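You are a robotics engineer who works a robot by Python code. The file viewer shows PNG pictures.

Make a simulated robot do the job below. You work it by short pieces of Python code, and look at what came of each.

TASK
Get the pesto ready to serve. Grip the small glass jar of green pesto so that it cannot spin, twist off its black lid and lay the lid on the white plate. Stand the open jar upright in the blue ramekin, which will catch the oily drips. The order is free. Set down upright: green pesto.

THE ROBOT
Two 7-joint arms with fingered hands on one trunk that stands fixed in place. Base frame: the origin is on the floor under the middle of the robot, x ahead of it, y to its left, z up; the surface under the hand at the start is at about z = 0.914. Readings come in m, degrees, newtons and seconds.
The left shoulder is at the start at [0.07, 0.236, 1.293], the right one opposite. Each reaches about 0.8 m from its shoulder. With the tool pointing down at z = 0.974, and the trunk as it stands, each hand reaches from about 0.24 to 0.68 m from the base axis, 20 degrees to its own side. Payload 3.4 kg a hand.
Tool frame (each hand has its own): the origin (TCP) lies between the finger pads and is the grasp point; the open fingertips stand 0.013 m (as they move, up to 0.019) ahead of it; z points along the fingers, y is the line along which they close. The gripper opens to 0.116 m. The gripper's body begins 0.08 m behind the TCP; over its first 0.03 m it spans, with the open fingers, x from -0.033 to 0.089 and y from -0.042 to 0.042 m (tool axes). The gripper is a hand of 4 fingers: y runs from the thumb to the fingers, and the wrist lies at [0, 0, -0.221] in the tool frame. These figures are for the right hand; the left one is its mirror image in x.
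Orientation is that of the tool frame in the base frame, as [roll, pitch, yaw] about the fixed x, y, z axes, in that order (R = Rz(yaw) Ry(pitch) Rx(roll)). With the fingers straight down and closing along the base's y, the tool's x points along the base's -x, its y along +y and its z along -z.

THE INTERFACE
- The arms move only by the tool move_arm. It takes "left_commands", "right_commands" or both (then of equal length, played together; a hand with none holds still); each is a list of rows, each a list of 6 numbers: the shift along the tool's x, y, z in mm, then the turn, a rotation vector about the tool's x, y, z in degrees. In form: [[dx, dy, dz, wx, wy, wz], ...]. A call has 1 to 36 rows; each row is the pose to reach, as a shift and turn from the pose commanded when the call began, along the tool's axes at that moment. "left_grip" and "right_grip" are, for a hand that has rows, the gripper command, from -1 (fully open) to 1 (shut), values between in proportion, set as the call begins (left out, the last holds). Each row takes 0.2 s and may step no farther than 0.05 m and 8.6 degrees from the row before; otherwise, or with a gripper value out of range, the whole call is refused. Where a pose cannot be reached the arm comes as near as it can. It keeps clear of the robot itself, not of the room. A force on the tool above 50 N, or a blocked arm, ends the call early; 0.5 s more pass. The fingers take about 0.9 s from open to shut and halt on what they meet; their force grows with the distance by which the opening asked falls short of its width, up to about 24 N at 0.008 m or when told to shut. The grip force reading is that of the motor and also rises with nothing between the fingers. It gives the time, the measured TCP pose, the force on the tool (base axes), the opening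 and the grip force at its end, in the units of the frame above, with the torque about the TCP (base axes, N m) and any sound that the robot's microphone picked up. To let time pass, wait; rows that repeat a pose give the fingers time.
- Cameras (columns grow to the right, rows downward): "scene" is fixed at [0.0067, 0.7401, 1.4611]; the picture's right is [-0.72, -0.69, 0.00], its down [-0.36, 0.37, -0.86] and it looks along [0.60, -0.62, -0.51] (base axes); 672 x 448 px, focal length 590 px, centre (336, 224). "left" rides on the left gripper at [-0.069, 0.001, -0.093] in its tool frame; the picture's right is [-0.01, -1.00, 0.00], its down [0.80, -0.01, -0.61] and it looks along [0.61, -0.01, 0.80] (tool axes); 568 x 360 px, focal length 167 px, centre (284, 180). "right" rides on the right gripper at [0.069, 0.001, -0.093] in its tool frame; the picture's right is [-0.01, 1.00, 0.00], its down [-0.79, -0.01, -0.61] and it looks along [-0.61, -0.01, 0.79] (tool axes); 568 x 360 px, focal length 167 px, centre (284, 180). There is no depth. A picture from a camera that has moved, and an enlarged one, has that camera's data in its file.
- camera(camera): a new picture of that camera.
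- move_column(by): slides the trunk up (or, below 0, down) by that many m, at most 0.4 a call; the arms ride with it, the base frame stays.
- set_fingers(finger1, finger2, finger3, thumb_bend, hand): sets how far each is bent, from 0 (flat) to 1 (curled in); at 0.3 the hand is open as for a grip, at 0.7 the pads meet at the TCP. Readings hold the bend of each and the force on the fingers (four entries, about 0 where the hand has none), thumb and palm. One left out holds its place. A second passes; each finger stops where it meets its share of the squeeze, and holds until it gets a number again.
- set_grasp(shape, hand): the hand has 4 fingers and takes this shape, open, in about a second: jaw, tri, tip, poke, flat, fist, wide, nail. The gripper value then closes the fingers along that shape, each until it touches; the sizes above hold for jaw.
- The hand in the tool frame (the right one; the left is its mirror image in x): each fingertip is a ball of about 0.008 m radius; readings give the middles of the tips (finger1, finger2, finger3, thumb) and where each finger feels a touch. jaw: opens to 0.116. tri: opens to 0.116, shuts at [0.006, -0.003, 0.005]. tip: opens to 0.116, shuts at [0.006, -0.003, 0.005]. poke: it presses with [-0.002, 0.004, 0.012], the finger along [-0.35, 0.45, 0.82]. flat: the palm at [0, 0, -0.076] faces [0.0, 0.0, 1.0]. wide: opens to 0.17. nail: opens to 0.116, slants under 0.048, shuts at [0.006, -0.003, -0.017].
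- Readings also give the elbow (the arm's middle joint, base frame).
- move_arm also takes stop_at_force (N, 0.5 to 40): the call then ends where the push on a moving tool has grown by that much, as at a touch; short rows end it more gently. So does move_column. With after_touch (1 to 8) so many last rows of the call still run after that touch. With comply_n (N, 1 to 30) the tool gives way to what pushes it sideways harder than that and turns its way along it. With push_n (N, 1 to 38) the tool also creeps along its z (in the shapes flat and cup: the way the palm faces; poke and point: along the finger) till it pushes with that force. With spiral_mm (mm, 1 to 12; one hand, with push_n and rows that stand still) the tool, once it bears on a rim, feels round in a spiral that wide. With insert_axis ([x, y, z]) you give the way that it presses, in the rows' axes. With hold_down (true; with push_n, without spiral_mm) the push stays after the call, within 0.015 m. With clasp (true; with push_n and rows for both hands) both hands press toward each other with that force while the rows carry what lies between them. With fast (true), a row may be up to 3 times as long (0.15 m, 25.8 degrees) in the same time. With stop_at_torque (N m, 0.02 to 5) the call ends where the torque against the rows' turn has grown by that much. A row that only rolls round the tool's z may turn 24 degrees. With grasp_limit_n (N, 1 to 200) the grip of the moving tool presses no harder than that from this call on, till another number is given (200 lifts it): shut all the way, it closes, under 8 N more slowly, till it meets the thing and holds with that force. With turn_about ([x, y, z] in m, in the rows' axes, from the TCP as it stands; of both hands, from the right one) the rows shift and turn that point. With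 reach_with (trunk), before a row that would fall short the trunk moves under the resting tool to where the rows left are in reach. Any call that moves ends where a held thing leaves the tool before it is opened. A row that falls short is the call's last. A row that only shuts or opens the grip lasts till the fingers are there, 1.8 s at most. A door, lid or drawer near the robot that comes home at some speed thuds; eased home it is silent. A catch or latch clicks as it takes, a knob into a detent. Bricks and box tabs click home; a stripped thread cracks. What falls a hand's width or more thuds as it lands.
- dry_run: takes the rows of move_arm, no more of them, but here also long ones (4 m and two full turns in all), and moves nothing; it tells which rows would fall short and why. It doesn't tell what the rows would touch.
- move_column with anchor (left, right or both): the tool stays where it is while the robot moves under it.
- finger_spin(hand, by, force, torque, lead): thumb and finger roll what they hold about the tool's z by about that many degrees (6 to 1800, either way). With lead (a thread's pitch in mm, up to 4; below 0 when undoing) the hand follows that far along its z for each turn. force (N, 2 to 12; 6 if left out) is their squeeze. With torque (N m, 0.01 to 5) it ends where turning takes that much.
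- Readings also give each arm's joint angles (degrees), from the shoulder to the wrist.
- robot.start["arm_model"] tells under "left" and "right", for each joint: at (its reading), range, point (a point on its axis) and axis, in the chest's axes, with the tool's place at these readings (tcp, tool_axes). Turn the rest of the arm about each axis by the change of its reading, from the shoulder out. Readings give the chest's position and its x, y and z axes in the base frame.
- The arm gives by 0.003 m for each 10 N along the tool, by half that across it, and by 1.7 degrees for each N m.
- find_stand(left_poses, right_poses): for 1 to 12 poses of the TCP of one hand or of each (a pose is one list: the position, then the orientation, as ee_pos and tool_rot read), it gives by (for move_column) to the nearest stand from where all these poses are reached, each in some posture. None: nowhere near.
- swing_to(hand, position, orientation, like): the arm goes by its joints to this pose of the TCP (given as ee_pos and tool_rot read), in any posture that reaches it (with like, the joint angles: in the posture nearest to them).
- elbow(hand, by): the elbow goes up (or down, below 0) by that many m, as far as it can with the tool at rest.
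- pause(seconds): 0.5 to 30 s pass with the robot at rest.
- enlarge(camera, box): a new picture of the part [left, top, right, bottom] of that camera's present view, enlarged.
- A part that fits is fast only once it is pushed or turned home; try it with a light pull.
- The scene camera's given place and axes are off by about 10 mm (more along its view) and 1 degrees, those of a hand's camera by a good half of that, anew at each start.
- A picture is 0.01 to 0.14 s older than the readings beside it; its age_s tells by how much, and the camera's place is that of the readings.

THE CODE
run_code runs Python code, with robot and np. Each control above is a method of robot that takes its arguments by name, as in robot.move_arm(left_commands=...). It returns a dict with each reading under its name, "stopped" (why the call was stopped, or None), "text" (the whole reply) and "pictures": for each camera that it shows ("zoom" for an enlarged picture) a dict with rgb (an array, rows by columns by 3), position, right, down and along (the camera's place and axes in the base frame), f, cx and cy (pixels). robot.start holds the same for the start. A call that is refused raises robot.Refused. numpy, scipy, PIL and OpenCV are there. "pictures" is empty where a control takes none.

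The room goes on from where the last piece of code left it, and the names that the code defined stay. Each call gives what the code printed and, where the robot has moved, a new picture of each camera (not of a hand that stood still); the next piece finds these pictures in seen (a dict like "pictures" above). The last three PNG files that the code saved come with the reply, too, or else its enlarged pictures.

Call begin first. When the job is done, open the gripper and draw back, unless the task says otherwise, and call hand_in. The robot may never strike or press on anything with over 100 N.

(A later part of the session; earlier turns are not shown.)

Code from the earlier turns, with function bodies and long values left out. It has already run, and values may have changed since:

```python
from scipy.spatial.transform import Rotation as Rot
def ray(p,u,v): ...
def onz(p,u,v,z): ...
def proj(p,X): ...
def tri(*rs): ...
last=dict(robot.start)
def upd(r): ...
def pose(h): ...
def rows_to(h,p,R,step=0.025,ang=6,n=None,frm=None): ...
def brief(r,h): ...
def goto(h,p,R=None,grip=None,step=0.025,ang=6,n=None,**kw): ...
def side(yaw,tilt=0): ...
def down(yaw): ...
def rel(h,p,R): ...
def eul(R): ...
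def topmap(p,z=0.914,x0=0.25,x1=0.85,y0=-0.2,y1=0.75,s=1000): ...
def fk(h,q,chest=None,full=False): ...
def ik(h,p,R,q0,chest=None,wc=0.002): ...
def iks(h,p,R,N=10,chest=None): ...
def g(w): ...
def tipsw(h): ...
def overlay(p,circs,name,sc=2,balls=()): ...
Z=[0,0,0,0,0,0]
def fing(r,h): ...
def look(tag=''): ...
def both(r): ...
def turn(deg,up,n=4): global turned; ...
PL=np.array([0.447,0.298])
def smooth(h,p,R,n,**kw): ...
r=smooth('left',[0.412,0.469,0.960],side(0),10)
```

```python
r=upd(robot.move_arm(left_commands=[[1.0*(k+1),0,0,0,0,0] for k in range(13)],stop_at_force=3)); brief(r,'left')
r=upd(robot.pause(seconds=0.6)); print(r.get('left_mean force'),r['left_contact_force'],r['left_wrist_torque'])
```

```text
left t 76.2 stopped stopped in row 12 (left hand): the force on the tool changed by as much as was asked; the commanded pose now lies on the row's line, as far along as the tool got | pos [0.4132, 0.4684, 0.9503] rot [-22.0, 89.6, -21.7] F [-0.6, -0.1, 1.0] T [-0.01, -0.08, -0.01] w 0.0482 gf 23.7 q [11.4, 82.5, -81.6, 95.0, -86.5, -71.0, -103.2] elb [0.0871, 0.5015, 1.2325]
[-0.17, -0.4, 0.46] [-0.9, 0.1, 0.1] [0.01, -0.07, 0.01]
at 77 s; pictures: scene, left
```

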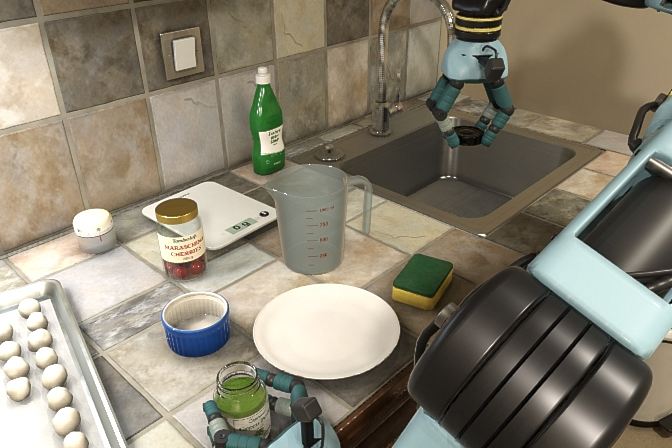

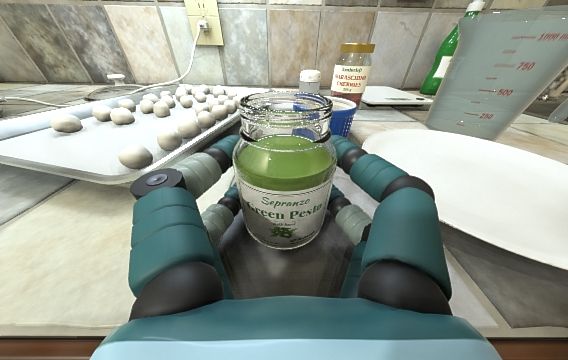

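```python
r=upd(robot.move_arm(left_commands=[Z]*5,left_grip=g(0.085))); brief(r,'left'); fing(r,'left')
r=goto('left',[0.35,0.4685,0.955],side(0),step=0.008,stop_at_force=5)
zA=robot.enlarge(camera='left',box=[184,70,384,230])['pictures']['zoom']
r=smooth('left',[0.335,0.4685,1.09],side(0,10),10)
zB=robot.enlarge(camera='left',box=[200,110,370,230])['pictures']['zoom']
print(robot.dry_run(left_commands=[rel('left',[0.37,0.469,1.12],side(0,45)),rel('left',[0.415,0.469,1.12],down(0)),rel('left',[0.415,0.469,1.0],down(0)),rel('left',[0.415,0.469,1.07],down(0)),rel('left',[0.582,0.41,1.07],down(0)),rel('left',[0.582,0.41,1.0],down(0))])['text'])
```

```text
left t 79.2 stopped None | pos [0.4134, 0.4686, 0.9501] rot [-27.4, 89.7, -27.1] F [-1.0, -0.7, 0.0] T [-0.02, -0.04, 0.01] w 0.0846 gf 0.1 q [11.4, 82.5, -81.6, 95.1, -86.5, -71.0, -103.3] elb [0.0871, 0.5015, 1.2325]
  tips [[-0.0183, 0.0504, 0.0038], [0.0189, 0.0492, 0.0032], [0.019, -0.0503, 0.0038], [-0.0196, -0.0512, 0.0054]] ff [0.0, 0.1, 0.0, 0.0, 0.0, 0.0] bend [0.41, 0.41, 0.41, 0.4]
left t 82.4 stopped None | pos [0.3479, 0.4697, 0.9558] rot [-49.9, 89.7, -50.1] F [0.7, -0.3, 0.1] T [-0.01, -0.01, -0.01] w 0.0846 gf 0.1 q [5.1, 87.0, -85.8, 99.8, -88.4, -81.1, -102.8] elb [0.0754, 0.5093, 1.2524]
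left t 85.0 stopped None | pos [0.3362, 0.4667, 1.0915] rot [178.4, 79.9, 178.4] F [0.2, -0.7, -0.2] T [0.01, 0.01, -0.01] w 0.0846 gf 0.1 q [5.4, 125.0, -83.5, 132.5, -83.2, -69.9, -98.6] elb [0.0623, 0.4764, 1.4276]
every row is in reach
left fingertips at the last pose, as now bent (base frame): [[0.601, 0.46, 0.994], [0.563, 0.46, 0.994], [0.563, 0.36, 0.994], [0.601, 0.359, 0.993]]
at 85 s; pictures: scene, left, 100_zoom.png, 102_zoom.png
```

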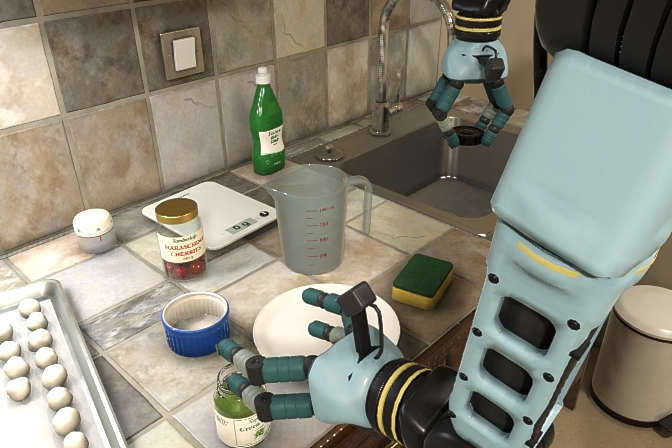

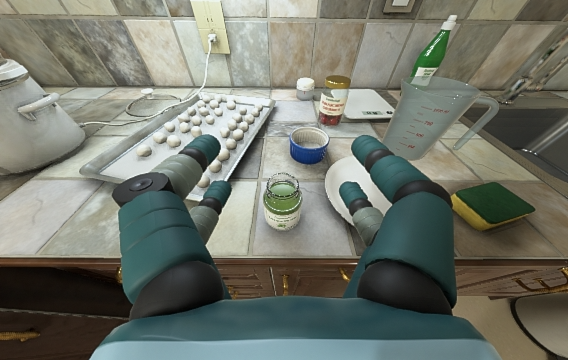

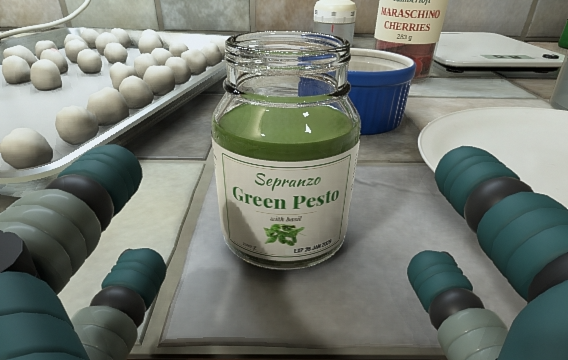

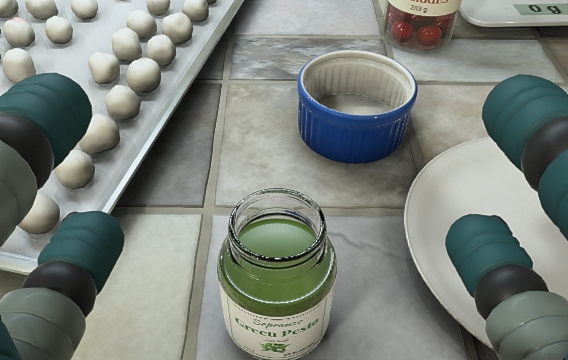

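```python
def plan_swing(h,pt,Rt,qs):
    q,e,er,pts=ik(h,np.array(pt),Rt,np.array(qs,float)); print(np.round(q),round(e,4),round(er,2),pts[3])
    q0=np.array(last[h+'_joint angles']); zmin=9
    for s_ in np.linspace(0,1,9):
        a,B,pp=fk(h,q0+(q-q0)*s_,full=True); zmin=min(zmin,a[2]); print('   ',np.round(a,3),np.round(B.apply([0,0,1]),2),np.round(pp[3],2))
    return q,zmin
pt=[0.415,0.469,1.20]
q,zmin=plan_swing('left',pt,down(0),[31,110,-30,100,-60,90,-85])
if zmin>1.06:
    r=upd(robot.swing_to(hand='left',position=pt,orientation=eul(down(0)),like=[float(x) for x in q])); brief(r,'left')
```

```text
[ -5. 119.   4.  94. -61.  86. -84.] 0.0 0.0 [0.1102 0.4742 1.4296]
    [0.334 0.465 1.093] [ 0.98  0.   -0.17] [0.06 0.48 1.43]
    [0.372 0.469 1.06 ] [ 0.93 -0.05 -0.37] [0.07 0.48 1.43]
    [0.404 0.477 1.039] [ 0.84 -0.07 -0.54] [0.08 0.48 1.43]
    [0.429 0.487 1.034] [ 0.73 -0.04 -0.68] [0.08 0.48 1.43]
    [0.447 0.494 1.043] [ 0.6  -0.01 -0.8 ] [0.09 0.48 1.43]
    [0.456 0.496 1.067] [ 0.46  0.02 -0.89] [0.1  0.48 1.43]
    [0.454 0.492 1.102] [ 0.31  0.04 -0.95] [0.1  0.48 1.43]
    [0.44  0.483 1.147] [ 0.16  0.03 -0.99] [0.11 0.48 1.43]
    [0.415 0.469 1.2  ] [ 0. -0. -1.] [0.11 0.47 1.43]
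at 85 s; pictures: none, as the robot has not moved
```

```python
d=robot.dry_run(left_commands=[rel('left',[0.42,0.469,1.15],side(0,35))])['text']; print(d[:200])
if d.startswith('every'):
    r=smooth('left',[0.42,0.469,1.15],side(0,35),10)
    pt=[0.415,0.469,1.20]
    q,zmin=plan_swing('left',pt,down(0),[31,110,-30,100,-60,90,-85])
    if zmin>1.08:
        r=upd(robot.swing_to(hand='left',position=pt,orientation=eul(down(0)),like=[float(x) for x in q])); brief(r,'left')
```

```text
every row is in reach
left fingertips at the last pose, as now bent (base frame): [[0.435, 0.519, 1.162], [0.413, 0.519, 1.131], [0.413, 0.419, 1.13], [0.435, 0.418, 1.161]]
left t 87.6 stopped None | pos [0.4199, 0.4696, 1.1482] rot [-180.0, 54.8, -179.9] F [-0.4, -0.2, -0.3] T [-0.02, 0.0, -0.02] w 0.0846 gf 0.0 q [20.2, 140.4, -56.5, 132.6, -76.1, -10.9, -78.5] elb [0.02, 0.4281, 1.4833]
[ -5. 119.   4.  94. -61.  86. -84.] 0.0 0.0 [0.1102 0.4741 1.4293]
    [0.418 0.468 1.151] [ 0.82  0.   -0.58] [0.02 0.43 1.49]
    [0.43  0.477 1.141] [ 0.73  0.03 -0.68] [0.03 0.44 1.48]
    [0.44  0.484 1.137] [ 0.64  0.07 -0.77] [0.05 0.44 1.48]
    [0.447 0.487 1.138] [ 0.54  0.09 -0.84] [0.06 0.45 1.47]
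    [0.449 0.488 1.143] [ 0.44  0.11 -0.89] [0.07 0.45 1.46]
    [0.448 0.485 1.152] [ 0.33  0.11 -0.94] [0.08 0.46 1.46]
    [0.442 0.481 1.165] [ 0.23  0.09 -0.97] [0.09 0.46 1.45]
    [0.431 0.475 1.181] [ 0.11  0.05 -0.99] [0.1  0.47 1.44]
    [0.415 0.469 1.2  ] [ 0. -0. -1.] [0.11 0.47 1.43]
left t 89.8 stopped None | pos [0.4154, 0.47, 1.2006] rot [180.0, 0.1, -180.0] F [0.7, -0.1, 0.0] T [0.02, -0.03, 0.03] w 0.0846 gf 0.0 q [-3.7, 118.7, 3.4, 95.3, -61.6, 86.6, -83.7] elb [0.1066, 0.4743, 1.4268]
at 90 s; pictures: scene, left
```

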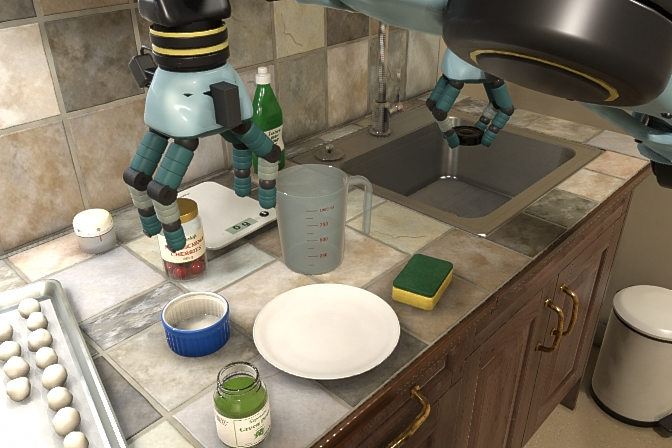

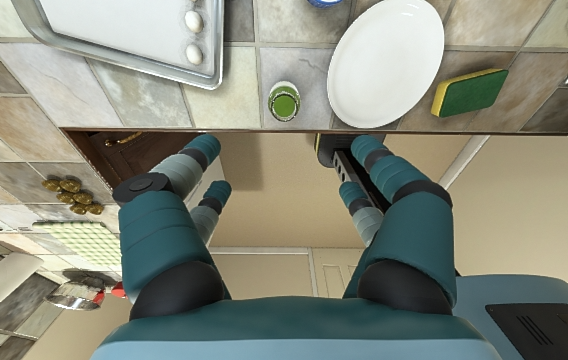

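```python
r=smooth('left',[0.582,0.41,1.10],down(0),14)
zC=robot.enlarge(camera='left',box=[214,60,354,180])['pictures']['zoom']
r=smooth('left',[0.582,0.41,1.02],down(0),8)
zD=robot.enlarge(camera='left',box=[194,70,374,220])['pictures']['zoom']
RAM=np.array([0.582,0.410])
circs=[((*RAM,0.963),0.044),((*RAM,0.963),0.039),((*RAM,0.919),0.036)]
overlay(zC,circs,'o1.png');overlay(zD,circs,'o2.png')
```

```text
left t 93.3 stopped None | pos [0.5811, 0.4103, 1.0988] rot [-179.9, -0.2, -180.0] F [0.5, -0.5, 0.3] T [0.01, 0.0, 0.01] w 0.0846 gf 0.1 q [-60.1, 144.1, 28.9, 55.7, -44.8, 73.5, -90.4] elb [0.2798, 0.3857, 1.3896]
left t 95.3 stopped None | pos [0.5808, 0.4084, 1.0327] rot [-179.9, 0.4, -180.0] F [-0.7, 0.1, 0.2] T [0.03, 0.0, 0.0] w 0.0846 gf 0.0 q [-66.5, 145.5, 24.6, 56.6, -40.6, 63.6, -91.6] elb [0.2926, 0.3826, 1.3707]
at 95 s; pictures: scene, left, o1.png, o2.png
```

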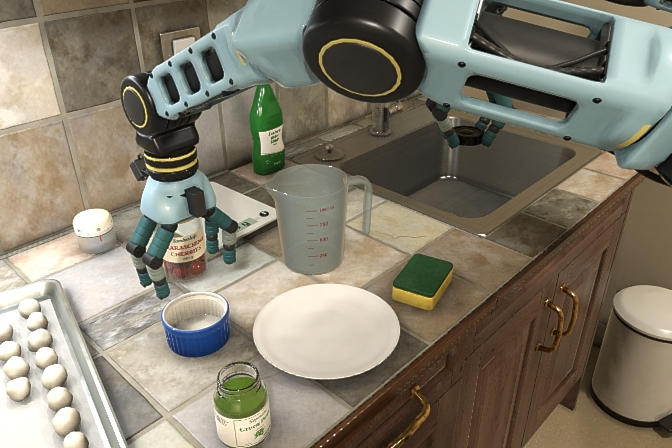

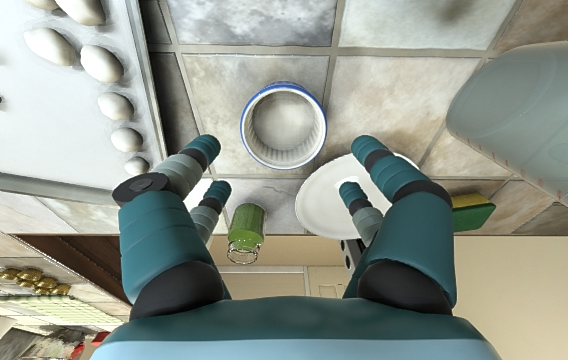

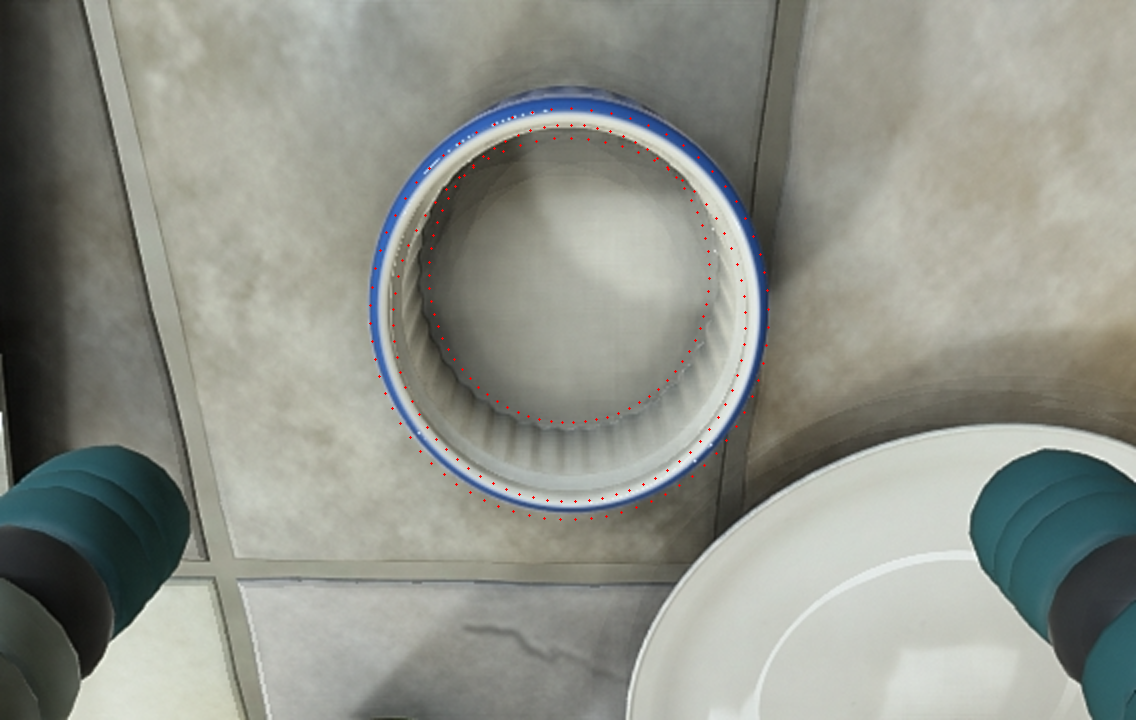

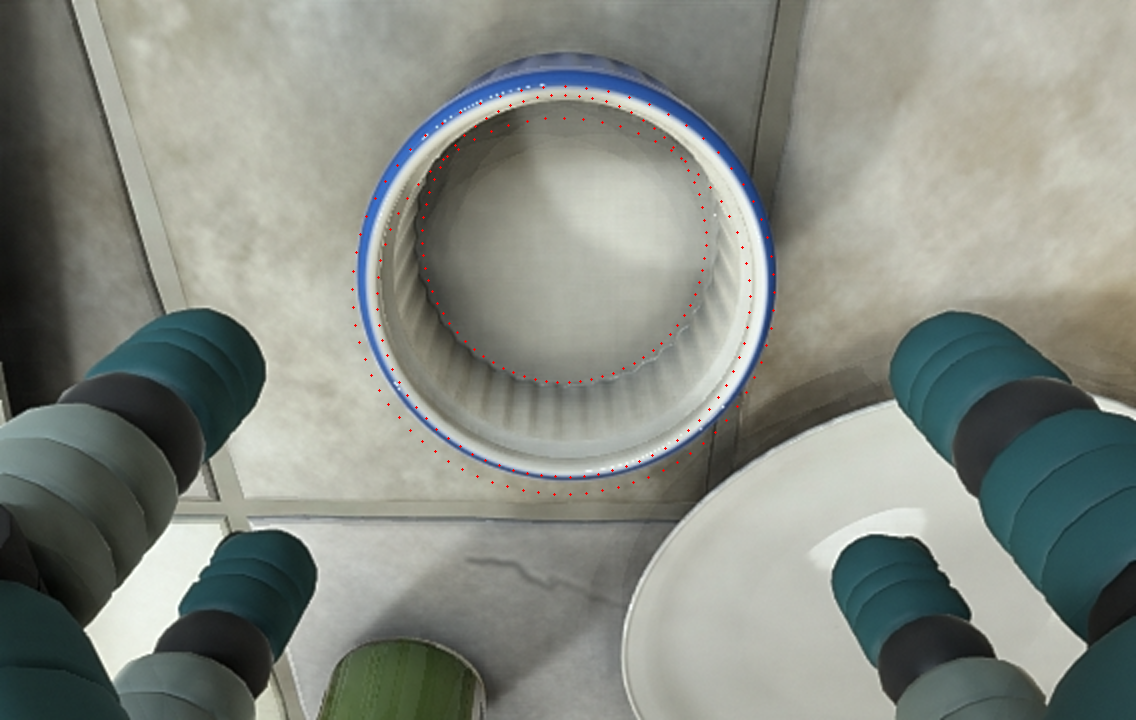

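```python
r=smooth('left',[0.45,0.45,1.17],down(0),14)
for nm,p,R in [('ram',[0.583,0.41,1.0],down(0)),('jar',[0.414,0.469,1.0],down(0)),('lid',[0.42,-0.01,0.93],down(-90)),('plate',[0.447,0.298,0.935],down(-90))]:
    print(nm); iks('left',p,R,N=14)
```

```text
left t 98.7 stopped None | pos [0.4492, 0.4502, 1.1707] rot [179.8, 0.0, 179.8] F [-0.6, 0.2, 0.8] T [-0.02, -0.01, -0.01] w 0.0846 gf 0.1 q [-17.0, 126.5, 6.3, 92.3, -55.1, 76.5, -84.3] elb [0.1448, 0.4522, 1.4479]
ram
   [ 78.  45. -83.  51.  84. -84.  96.] 0.0 0.0 elbow [0.28  0.411 1.257] wrist [0.583 0.41  1.222]
   [  89.   -7.  106.   51.   80.   77. -133.] 0.0 0.0 elbow [0.346 0.229 1.285] wrist [0.583 0.41  1.222]
   [ 81.  -8.  89.  51. -83. -84.  47.] 0.0 0.0 elbow [0.343 0.225 1.255] wrist [0.583 0.41  1.221]
   [  62.   -0.   46.   51.  -41. -100.   56.] 0.0 0.0 elbow [0.323 0.255 1.188] wrist [0.583 0.41  1.221]
   [ 82.  45. -92.  51. -89.  81. -84.] 0.0 0.0 elbow [0.282 0.411 1.269] wrist [0.583 0.41  1.222]
jar
   [ 51.  85. -62.  98.  85. -80. 103.] 0.0 0.0 elbow [0.117 0.507 1.278] wrist [0.414 0.469 1.222]
   [ 126.    7.  142.   98.   43.   41. -154.] 0.0 0.0 elbow [0.303 0.286 1.438] wrist [0.414 0.469 1.222]
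   [ 106.  -11.  120.   98. -104.  -62.   10.] 0.0 0.0 elbow [0.338 0.208 1.36 ] wrist [0.414 0.469 1.222]
   [ 80. -19.  93.  98. -80. -85.  10.] 0.0001 0.0 elbow [0.336 0.176 1.251] wrist [0.414 0.469 1.221]
   [ 55.  85. -66.  98. -94.  79. -77.] 0.0 0.0 elbow [0.117 0.507 1.28 ] wrist [0.414 0.469 1.222]
   [ 103.  -13.  117.   98.   80.   65. -170.] 0.0001 0.0 elbow [0.34  0.201 1.347] wrist [0.414 0.469 1.222]
lid
   [  78.   13. -102.   89.   78.  -75.   79.] 0.0 0.0 elbow [0.337 0.271 1.234] wrist [ 0.42  -0.01   1.152]
   [  44.    9.  -63.   89.   43. -102.   64.] 0.0001 0.0 elbow [0.271 0.252 1.109] wrist [ 0.42  -0.01   1.151]
   [  79.   13. -103.   89. -101.   75. -101.] 0.0 0.0 elbow [0.338 0.271 1.238] wrist [ 0.42  -0.01   1.152]
plate
   [  19.  -13.   21.  103.  -21. -115.  -26.] 0.0 0.0 elbow [0.184 0.184 1.052] wrist [0.447 0.298 1.156]
   [  71.   63.  -91.  103. -103.   74. -139.] 0.0 0.0 elbow [0.211 0.468 1.248] wrist [0.447 0.298 1.157]
   [ -63.  134.   27.  103.  -77.   46. -139.] 0.0 0.0 elbow [0.262 0.423 1.364] wrist [0.447 0.298 1.157]
   [ 35.  56. -46. 103.  62. -90.  35.] 0.0 0.0 elbow [0.184 0.452 1.169] wrist [0.447 0.298 1.156]
   [ 48.  61. -63. 103.  69. -83.  38.] 0.0001 0.0 elbow [0.195 0.463 1.203] wrist [0.447 0.298 1.156]
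   [ 62.  63. -81. 103.  74. -77.  40.] 0.0 0.0 elbow [0.205 0.467 1.232] wrist [0.447 0.298 1.157]
at 99 s; pictures: scene, left
```

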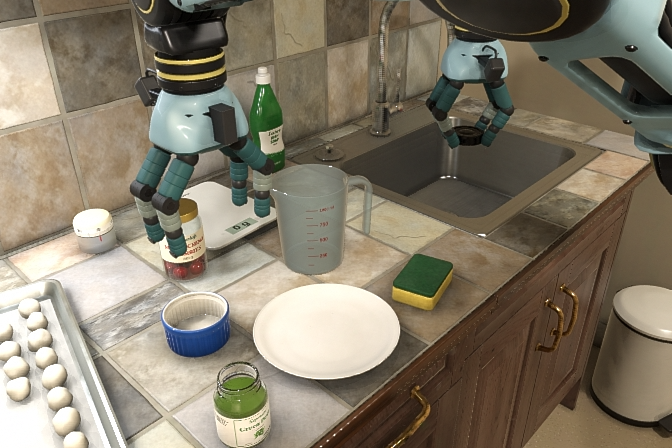

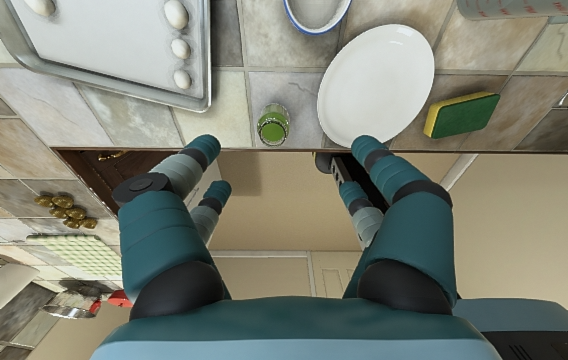

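```python
pt=[0.44,0.46,1.16]
q,zmin=plan_swing('left',pt,down(0),[85,70,-80,90,-85,95,-80])
if zmin>1.08:
    r=upd(robot.swing_to(hand='left',position=pt,orientation=eul(down(0)),like=[float(x) for x in q])); brief(r,'left')
    print(robot.dry_run(left_commands=[rel('left',[0.415,0.469,1.0],down(0)),rel('left',[0.415,0.469,1.08],down(0)),rel('left',[0.583,0.41,1.08],down(0)),rel('left',[0.583,0.41,0.99],down(0))])['text'])
```

```text
[103.  80. -90.  93. -87. 102. -77.] 0.0 0.0 [0.1452 0.5006 1.3148]
    [0.448 0.448 1.172] [ 0.  0. -1.] [0.15 0.45 1.45]
    [0.415 0.501 1.184] [ 0.04 -0.   -1.  ] [0.1  0.47 1.43]
    [0.385 0.532 1.176] [ 0.05 -0.04 -1.  ] [0.07 0.49 1.41]
    [0.368 0.541 1.158] [ 0.06 -0.1  -0.99] [0.06 0.5  1.38]
    [0.366 0.533 1.138] [ 0.05 -0.16 -0.99] [0.06 0.51 1.34]
    [0.377 0.515 1.124] [ 0.03 -0.19 -0.98] [0.07 0.51 1.32]
    [0.397 0.493 1.122] [ 0.01 -0.18 -0.98] [0.09 0.51 1.3 ]
    [0.419 0.473 1.134] [-0.   -0.11 -0.99] [0.12 0.51 1.3 ]
    [0.44 0.46 1.16] [ 0. -0. -1.] [0.15 0.5  1.31]
left t 102.3 stopped None | pos [0.4396, 0.4594, 1.1584] rot [-179.8, -0.1, 179.9] F [-1.1, 0.7, -0.2] T [-0.01, -0.04, -0.01] w 0.0846 gf 0.1 q [80.4, 79.8, -66.0, 94.0, -90.6, 104.6, -76.3] elb [0.1435, 0.5009, 1.3065]
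every row is in reach
left fingertips at the last pose, as now bent (base frame): [[0.603, 0.461, 0.988], [0.565, 0.461, 0.988], [0.565, 0.361, 0.987], [0.603, 0.36, 0.987]]
at 102 s; pictures: scene, left
```

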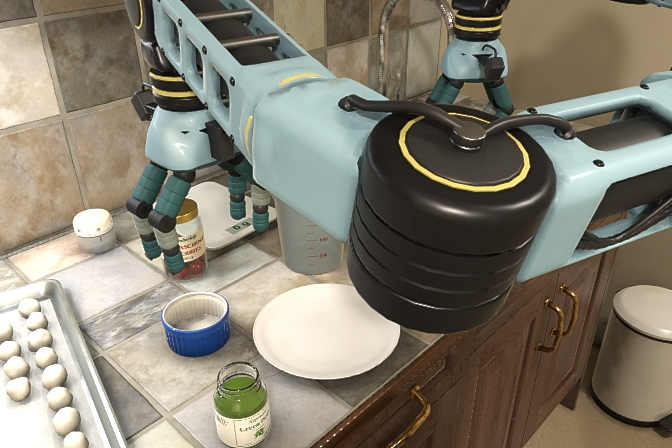

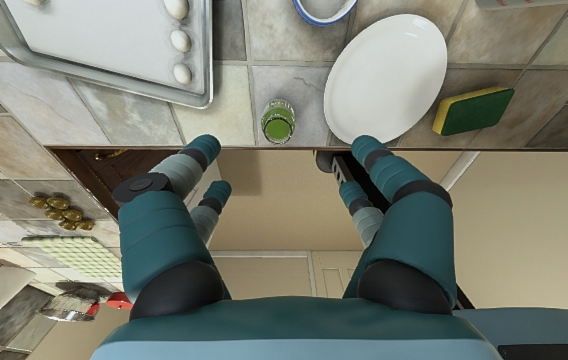

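```python
r=smooth('left',[0.414,0.4685,1.03],down(0),12,left_grip=g(0.07))
zE=robot.enlarge(camera='left',box=[194,70,374,220])['pictures']['zoom']
J=np.array([0.414,0.4685])
overlay(zE,[((*J,1.0),0.0225),((*J,0.974),0.029),((*J,0.916),0.029)],'o1.png',balls=tipsw('left'))
```

```text
left t 105.3 stopped None | pos [0.4158, 0.4703, 1.031] rot [179.8, 0.1, 179.9] F [0.4, -0.3, 0.2] T [0.02, -0.03, 0.03] w 0.0695 gf 0.0 q [66.0, 86.7, -73.5, 99.9, -92.8, 82.7, -76.9] elb [0.1143, 0.5097, 1.2926]
at 105 s; pictures: scene, left, o1.png
```

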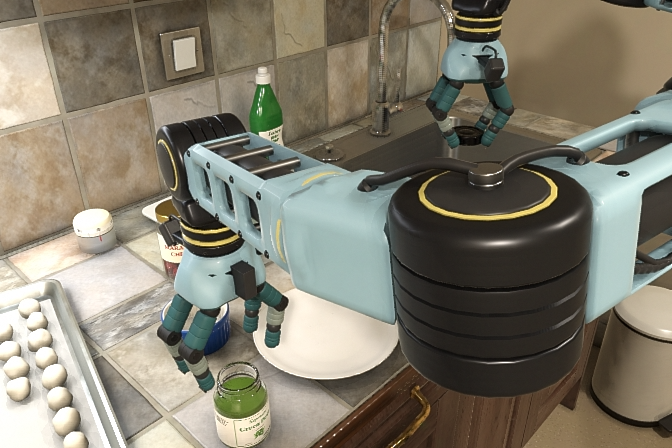

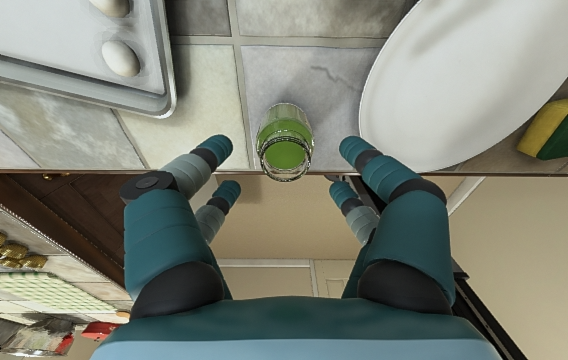

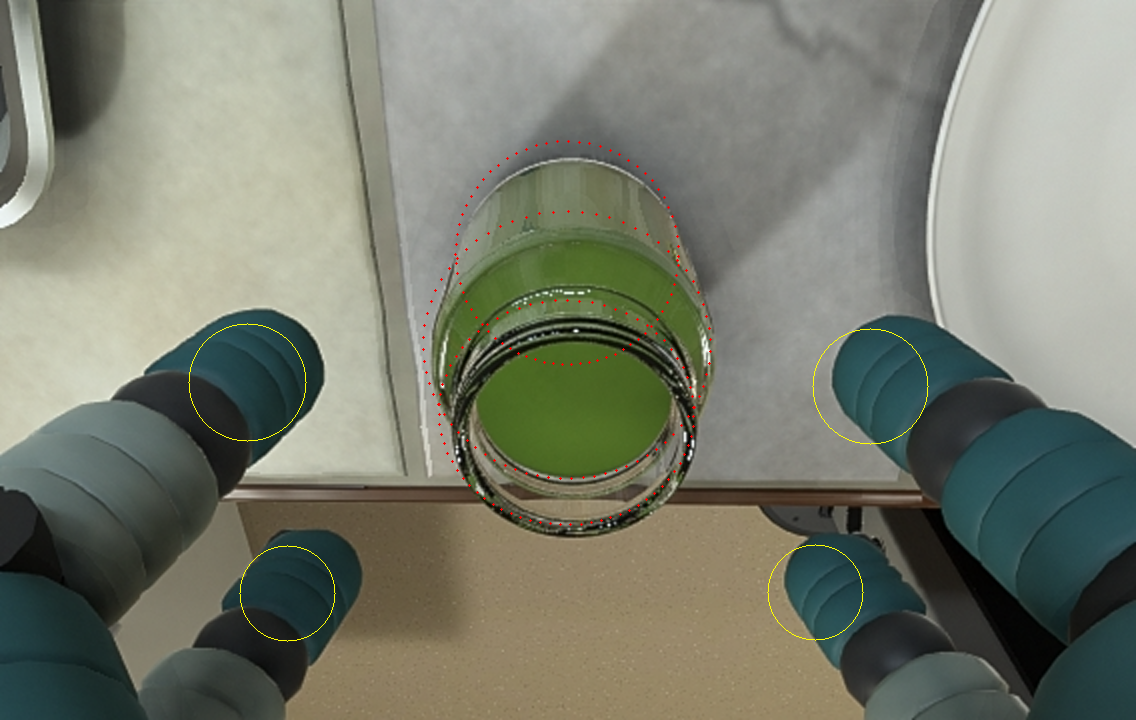

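```python
r=goto('left',[0.4105,0.470,0.9975],down(0),step=0.005,stop_at_force=3); fing(r,'left')
zE=robot.enlarge(camera='left',box=[194,90,374,240])['pictures']['zoom']
zF=robot.enlarge(camera='scene',box=[160,320,340,448])['pictures']['zoom']
```

```text
left t 107.3 stopped None | pos [0.4092, 0.4685, 0.9983] rot [179.8, 0.1, 179.9] F [0.2, -0.4, 0.6] T [-0.01, -0.02, 0.0] w 0.0695 gf 0.1 q [62.4, 86.7, -75.7, 99.9, -94.1, 77.1, -76.6] elb [0.1124, 0.507, 1.2879]
  tips [[-0.0192, 0.0413, 0.0045], [0.019, 0.0436, 0.0048], [0.0184, -0.043, 0.005], [-0.019, -0.0431, 0.0053]] ff [0.1, 0.0, 0.1, 0.1, 0.0, 0.1] bend [0.46, 0.46, 0.46, 0.46]
at 107 s; pictures: scene, left, 123_zoom.png, 124_zoom.png
```

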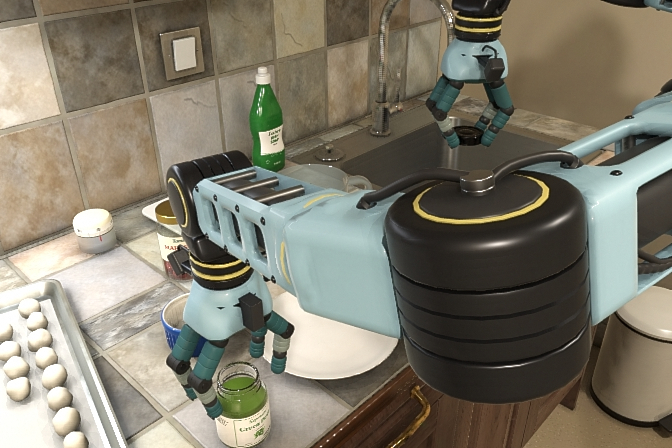

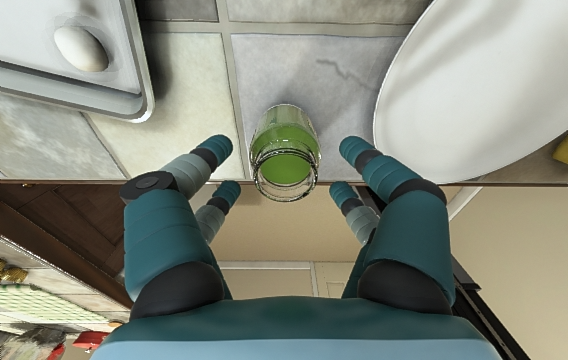

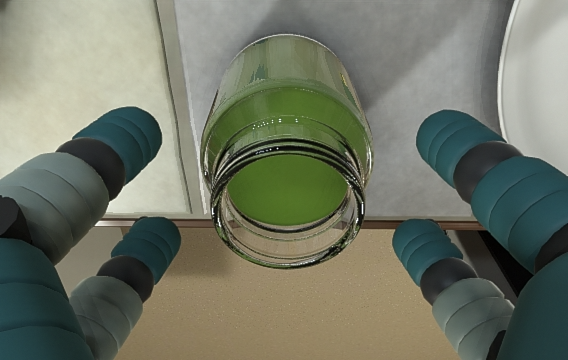

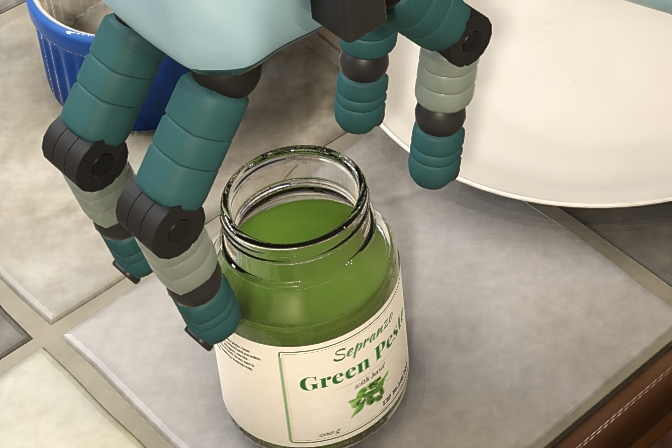

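```python
r=upd(robot.move_arm(left_commands=[Z]*3,left_grip=1,grasp_limit_n=4)); brief(r,'left'); fing(r,'left'); print(r.get('left_touch'))
r=upd(robot.move_arm(left_commands=[Z]*4,left_grip=1,grasp_limit_n=16)); brief(r,'left'); fing(r,'left'); print(r.get('left_touch'))
ff=r['left_finger forces']
if sorted(ff)[-4]>8:
    r=upd(robot.move_arm(left_commands=[[0,0,-2*(k+1),0,0,0] for k in range(5)]+[[0,0,-10,0,0,0]]*3)); brief(r,'left'); fing(r,'left'); print(r.get('left_touch'),r.get('left_mean force'))
zE=robot.enlarge(camera='left',box=[194,90,374,240])['pictures']['zoom']
zF=robot.enlarge(camera='scene',box=[160,320,340,448])['pictures']['zoom']
```

```text
left t 110.3 stopped None | pos [0.4093, 0.4685, 0.9983] rot [179.8, 0.1, 179.9] F [0.0, -0.6, 0.3] T [0.03, 0.01, 0.0] w 0.024 gf 2.9 q [62.5, 86.7, -75.7, 99.9, -94.1, 77.1, -76.6] elb [0.1124, 0.507, 1.2879]
  tips [[-0.0194, 0.0199, 0.0035], [0.0188, 0.0256, 0.0051], [0.0187, -0.0222, 0.0031], [-0.0196, -0.0171, 0.0042]] ff [2.1, 3.5, 2.1, 0.0, 3.4, 0.0] bend [0.62, 0.59, 0.6, 0.63]
[[-0.0138, 0.0149, 0.0044], [0.0152, 0.0202, 0.0048], [0.0139, -0.018, 0.0038], [-0.0148, -0.013, 0.0043]]
left t 111.7 stopped None | pos [0.4092, 0.4687, 0.9978] rot [179.8, 0.0, 179.9] F [-0.4, -0.5, -0.3] T [0.01, 0.01, 0.02] w 0.024 gf 11.2 q [62.4, 86.7, -75.7, 99.9, -94.1, 77.1, -76.6] elb [0.1124, 0.507, 1.2879]
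  tips [[-0.0186, 0.0182, 0.0038], [0.0185, 0.0231, 0.0044], [0.019, -0.0215, 0.0035], [-0.0185, -0.0155, 0.004]] ff [9.0, 11.0, 8.6, 0.0, 10.5, 0.1] bend [0.64, 0.6, 0.61, 0.63]
[[-0.0153, 0.0136, 0.0042], [0.0153, 0.02, 0.0042], [0.0155, -0.0178, 0.004], [-0.0155, -0.0117, 0.0042]]
left t 113.9 stopped None | pos [0.4095, 0.4691, 1.0086] rot [179.8, 0.1, 179.9] F [0.1, -0.4, -2.5] T [0.0, -0.01, -0.01] w 0.0232 gf 15.8 q [63.2, 87.3, -74.8, 100.6, -93.6, 78.6, -76.6] elb [0.1091, 0.5081, 1.2912]
  tips [[-0.0192, 0.0167, 0.0042], [0.0185, 0.0231, 0.0044], [0.0184, -0.0212, 0.0035], [-0.0186, -0.0154, 0.0042]] ff [14.0, 16.0, 13.9, 0.0, 15.9, 0.0] bend [0.64, 0.6, 0.61, 0.64]
[[-0.0146, 0.0146, 0.004], [0.0147, 0.0184, 0.0042], [0.0155, -0.0182, 0.0042], [-0.0152, -0.0117, 0.0046]] [0.17, -0.07, -2.71]
at 114 s; pictures: scene, left, 129_zoom.png, 130_zoom.png
```

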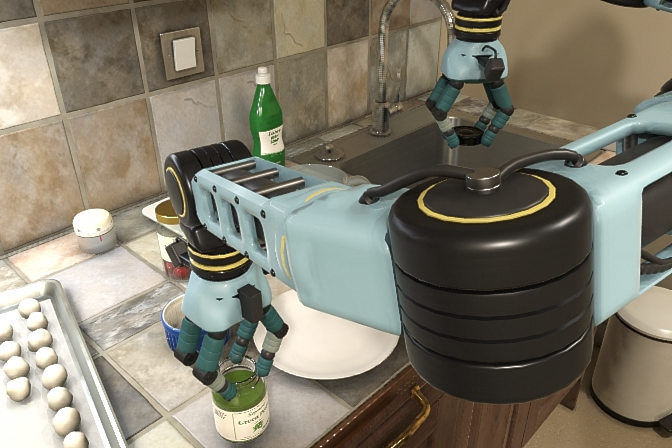

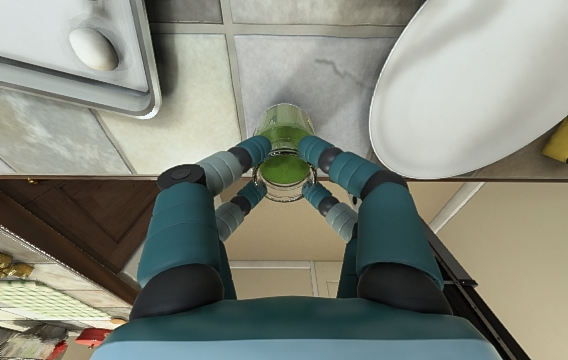

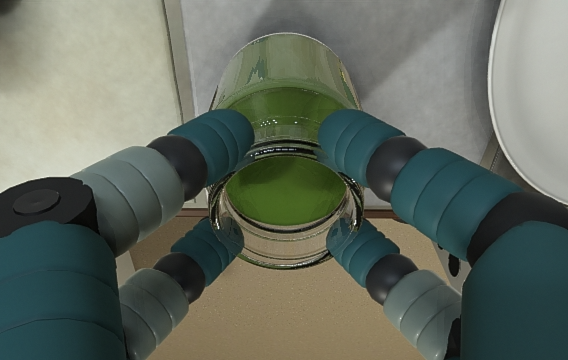

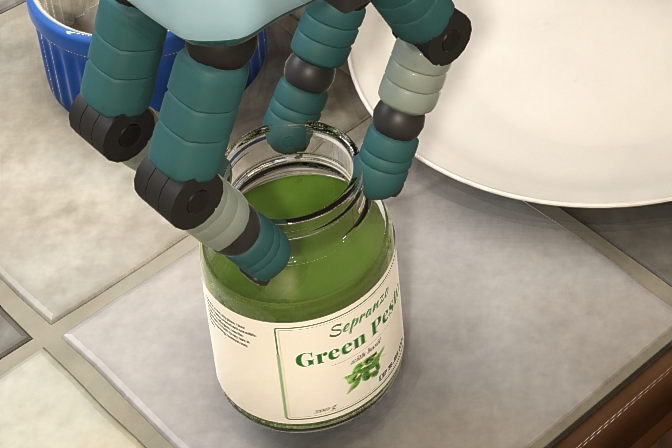

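```python
r=smooth('left',[0.411,0.469,1.075],down(0),8)
r=smooth('left',[0.583,0.4095,1.075],down(0),18); fing(r,'left')
r=goto('left',[0.583,0.4095,1.054],down(0),step=0.004,stop_at_force=2.5)
zE=robot.enlarge(camera='left',box=[214,70,354,190])['pictures']['zoom']
zF=robot.enlarge(camera='scene',box=[120,230,280,370])['pictures']['zoom']
```

```text
left t 116.1 stopped None | pos [0.4099, 0.4693, 1.0737] rot [-179.7, -0.2, -179.4] F [-0.7, -0.8, -2.8] T [0.03, 0.01, 0.01] w 0.0231 gf 16.4 q [67.9, 88.5, -68.6, 101.7, -90.4, 89.4, -76.5] elb [0.1042, 0.5094, 1.3004]
left t 120.3 stopped None | pos [0.5835, 0.4095, 1.0757] rot [179.9, 0.2, 179.5] F [0.7, 1.2, -2.0] T [0.0, 0.0, 0.01] w 0.0224 gf 16.2 q [79.4, 46.9, -70.7, 56.1, -102.6, 95.2, -83.2] elb [0.2731, 0.4163, 1.2753]
  tips [[-0.0192, 0.0167, 0.0042], [0.0198, 0.0222, 0.0036], [0.0184, -0.0212, 0.0035], [-0.019, -0.0155, 0.0036]] ff [16.0, 17.2, 16.6, 0.0, 16.0, 0.0] bend [0.64, 0.6, 0.61, 0.64]
left t 122.9 stopped None | pos [0.5833, 0.4089, 1.0539] rot [180.0, 0.0, -179.9] F [0.0, 0.2, -3.4] T [-0.01, 0.0, -0.03] w 0.0223 gf 16.2 q [77.3, 46.8, -71.0, 55.8, -102.7, 92.8, -82.8] elb [0.2771, 0.4193, 1.2699]
at 123 s; pictures: scene, left, 135_zoom.png, 136_zoom.png
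```

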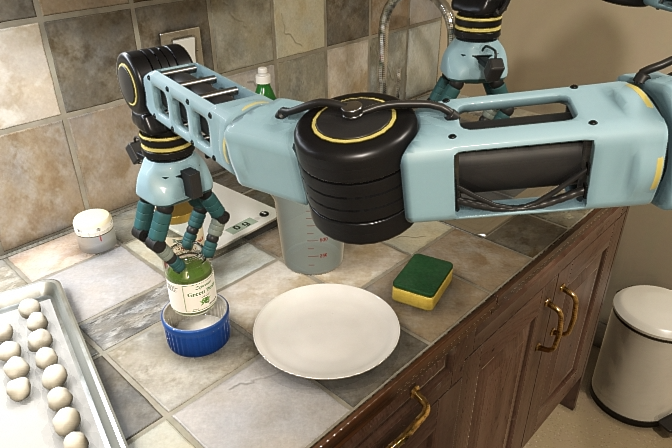

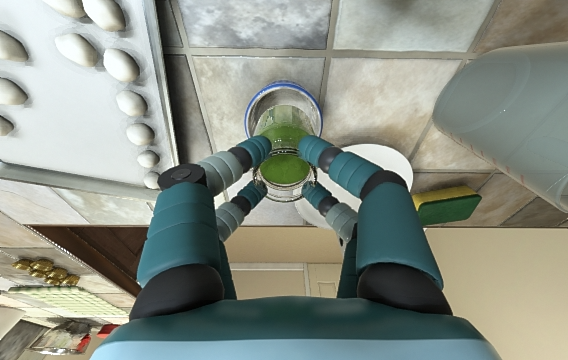

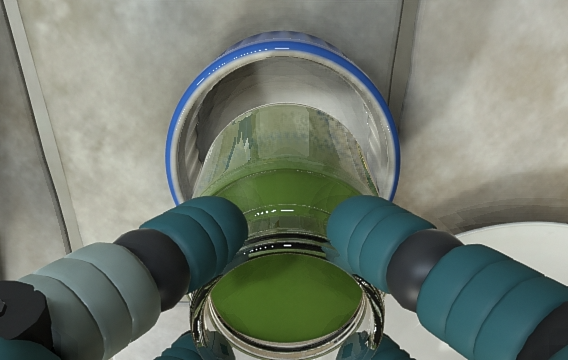

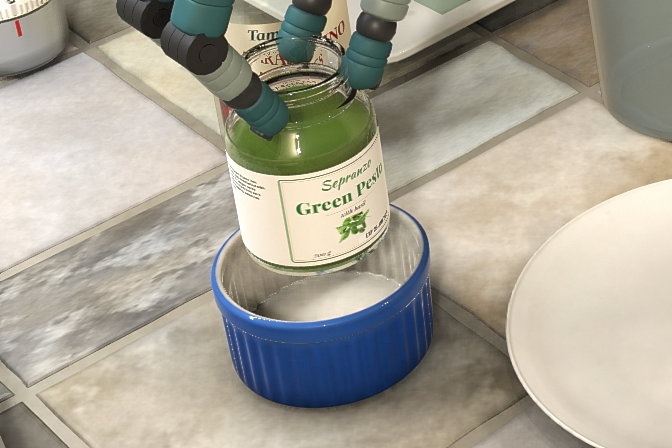

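```python
r=goto('left',[0.583,0.409,1.015],down(0),step=0.004,stop_at_force=2.5)
if not r['stopped']:
    r=upd(robot.move_arm(left_commands=[[0,0,1.0*(k+1),0,0,0] for k in range(20)],stop_at_force=3)); brief(r,'left')
r=upd(robot.pause(seconds=0.6)); print(r.get('left_mean force'),r['left_contact_force'],r['left_wrist_torque'])
zE=robot.enlarge(camera='left',box=[204,70,364,210])['pictures']['zoom']
zF=robot.enlarge(camera='scene',box=[120,240,280,370])['pictures']['zoom']
```

```text
left t 125.5 stopped None | pos [0.5829, 0.4097, 1.0147] rot [180.0, 0.0, -179.9] F [0.1, -0.7, -2.4] T [0.0, -0.02, 0.01] w 0.0222 gf 16.5 q [73.5, 45.9, -71.8, 53.9, -103.0, 88.0, -83.6] elb [0.2725, 0.4138, 1.2563]
left t 128.8 stopped stopped in row 14 (left hand): the force on the tool changed by as much as was asked; the commanded pose now lies on the row's line, as far along as the tool got | pos [0.584, 0.4088, 1.0047] rot [180.0, 0.0, -179.9] F [0.3, -0.2, -2.0] T [0.06, 0.02, -0.01] w 0.0223 gf 16.1 q [72.7, 45.3, -72.0, 53.1, -103.1, 87.0, -83.9] elb [0.2758, 0.4107, 1.2526]
[-0.37, 0.44, -1.56] [-0.5, -1.1, -1.2] [0.01, 0.03, 0.0]
at 129 s; pictures: scene, left, 141_zoom.png, 142_zoom.png
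```

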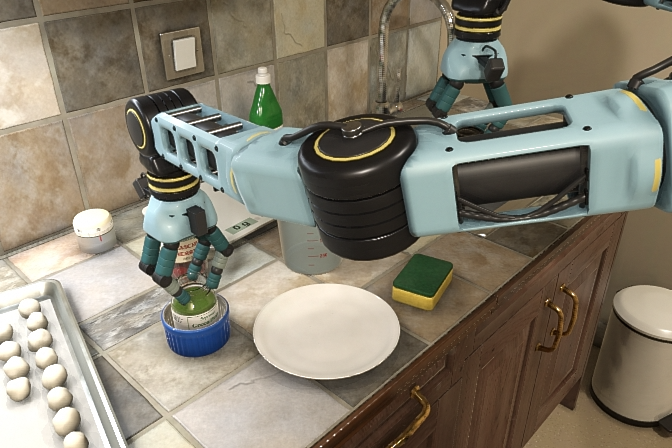

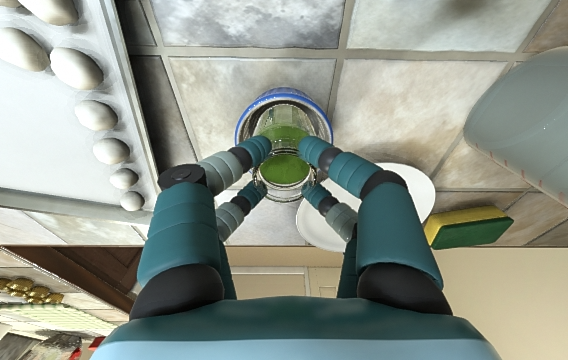

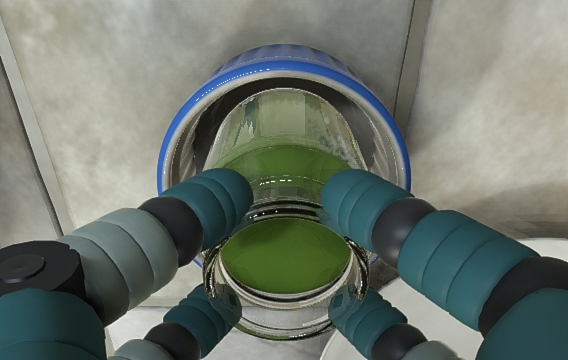

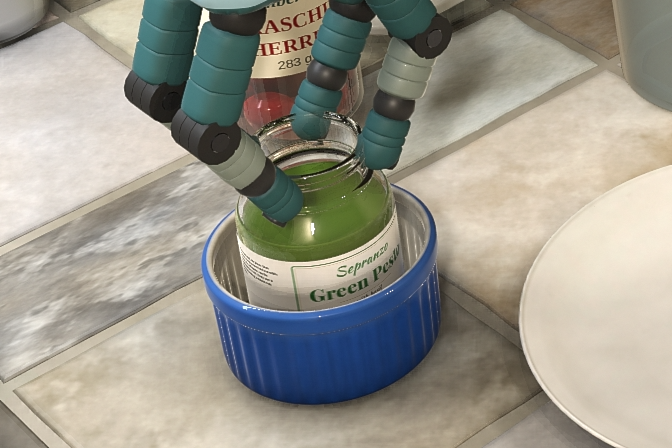

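```python
r=upd(robot.move_arm(left_commands=[[0,0,0.7,0,0,0]]*4)); brief(r,'left'); print(r.get('left_mean force'))
r=upd(robot.move_arm(left_commands=[Z]*5,left_grip=g(0.07))); brief(r,'left'); fing(r,'left')
r=goto('left',[0.583,0.409,1.04],down(0),step=0.006,stop_at_force=4)
r=smooth('left',[0.575,0.409,1.11],down(0),6)
zE=robot.enlarge(camera='left',box=[224,60,344,170])['pictures']['zoom']
zF=robot.enlarge(camera='scene',box=[120,240,280,370])['pictures']['zoom']
```

```text
left t 130.8 stopped None | pos [0.5839, 0.4087, 1.0046] rot [180.0, 0.0, -179.9] F [-1.5, -0.5, 0.8] T [0.02, -0.01, 0.03] w 0.0223 gf 16.3 q [72.7, 45.2, -72.0, 52.9, -103.1, 86.9, -83.9] elb [0.2741, 0.4107, 1.2518]
[-0.85, 0.5, -0.26]
left t 133.2 stopped None | pos [0.5829, 0.4092, 1.0036] rot [180.0, 0.0, -179.9] F [-0.8, -0.2, 0.8] T [0.0, 0.0, 0.0] w 0.0707 gf 0.1 q [72.6, 45.2, -72.0, 52.8, -103.1, 86.8, -84.0] elb [0.2741, 0.4107, 1.2518]
  tips [[-0.0185, 0.0429, 0.0054], [0.0188, 0.0429, 0.0054], [0.0187, -0.0428, 0.0051], [-0.0194, -0.043, 0.005]] ff [0.0, 0.1, 0.0, 0.0, 0.0, 0.0] bend [0.46, 0.46, 0.46, 0.46]
left t 135.3 stopped None | pos [0.5835, 0.4078, 1.0401] rot [180.0, 0.0, -179.9] F [-0.6, 0.2, 0.3] T [-0.03, 0.02, 0.0] w 0.0707 gf 0.0 q [76.0, 46.5, -71.3, 55.1, -102.8, 91.1, -83.1] elb [0.2747, 0.4148, 1.262]
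left t 137.1 stopped None | pos [0.5754, 0.4093, 1.1079] rot [180.0, 0.0, -179.9] F [0.0, -0.3, 0.8] T [-0.01, 0.0, 0.01] w 0.0707 gf 0.0 q [82.2, 49.0, -69.8, 59.4, -101.9, 99.4, -81.4] elb [0.2721, 0.4247, 1.2879]
at 137 s; pictures: scene, left, 148_zoom.png, 149_zoom.png
```

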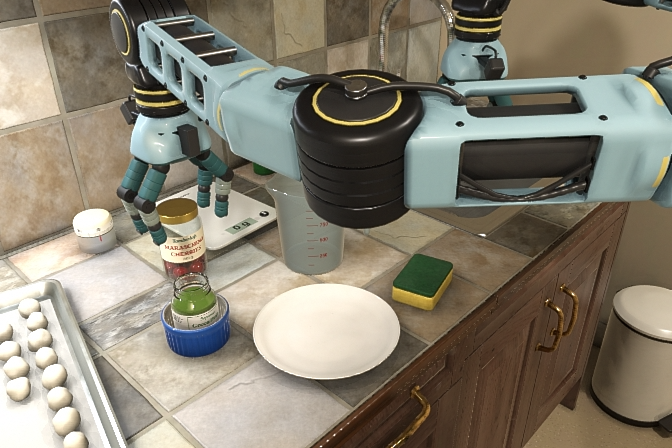

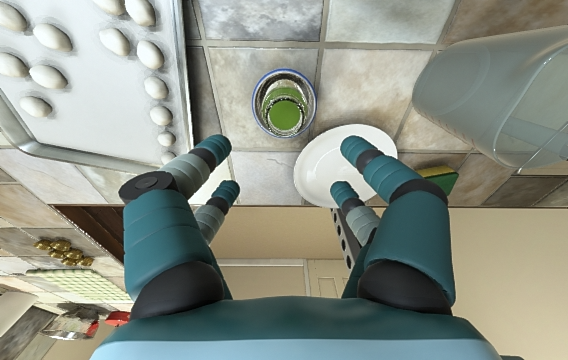

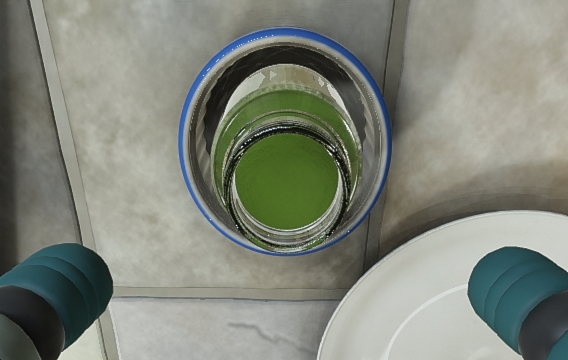

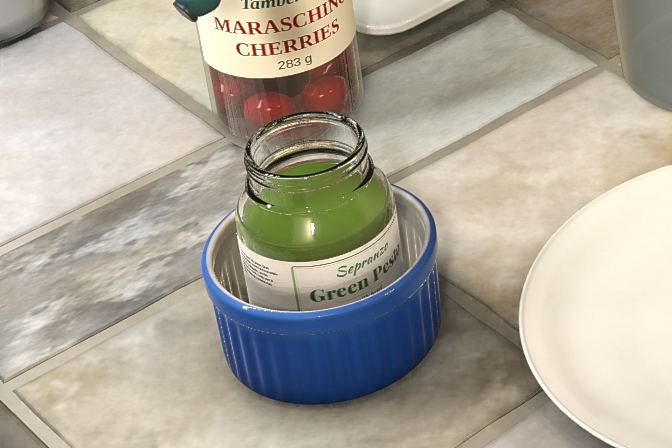

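```python
r=smooth('right',[0.42,-0.015,1.08],down(-90),12)
r=smooth('right',[0.42,-0.015,0.945],down(-90),12); fing(r,'right')
zF=robot.enlarge(camera='scene',box=[410,190,570,300])['pictures']['zoom']
```

```text
right t 140.1 stopped None | pos [0.4179, -0.0163, 1.0804] rot [180.0, -0.2, 90.2] F [-0.8, 0.6, 0.4] T [0.01, -0.01, -0.01] w 0.033 gf 24.1 q [91.9, 22.2, -92.4, 102.5, -88.9, 87.5, -100.0] elb [0.3334, -0.3122, 1.3139]
right t 143.1 stopped None | pos [0.4229, -0.0141, 0.9447] rot [179.8, 0.4, 89.6] F [-0.1, 0.1, -0.7] T [-0.01, 0.05, -0.01] w 0.033 gf 24.2 q [79.5, 18.4, -102.6, 94.5, -101.9, 75.4, -100.9] elb [0.3346, -0.2958, 1.2527]
  tips [[0.0189, 0.0237, 0.0038], [-0.0189, 0.0233, 0.0038], [-0.0186, -0.0221, 0.0043], [0.0187, -0.0228, 0.0042]] ff [26.4, 27.4, 26.6, 0.0, 28.2, 0.1] bend [0.59, 0.6, 0.6, 0.58]
at 143 s; pictures: scene, right, 153_zoom.png
```

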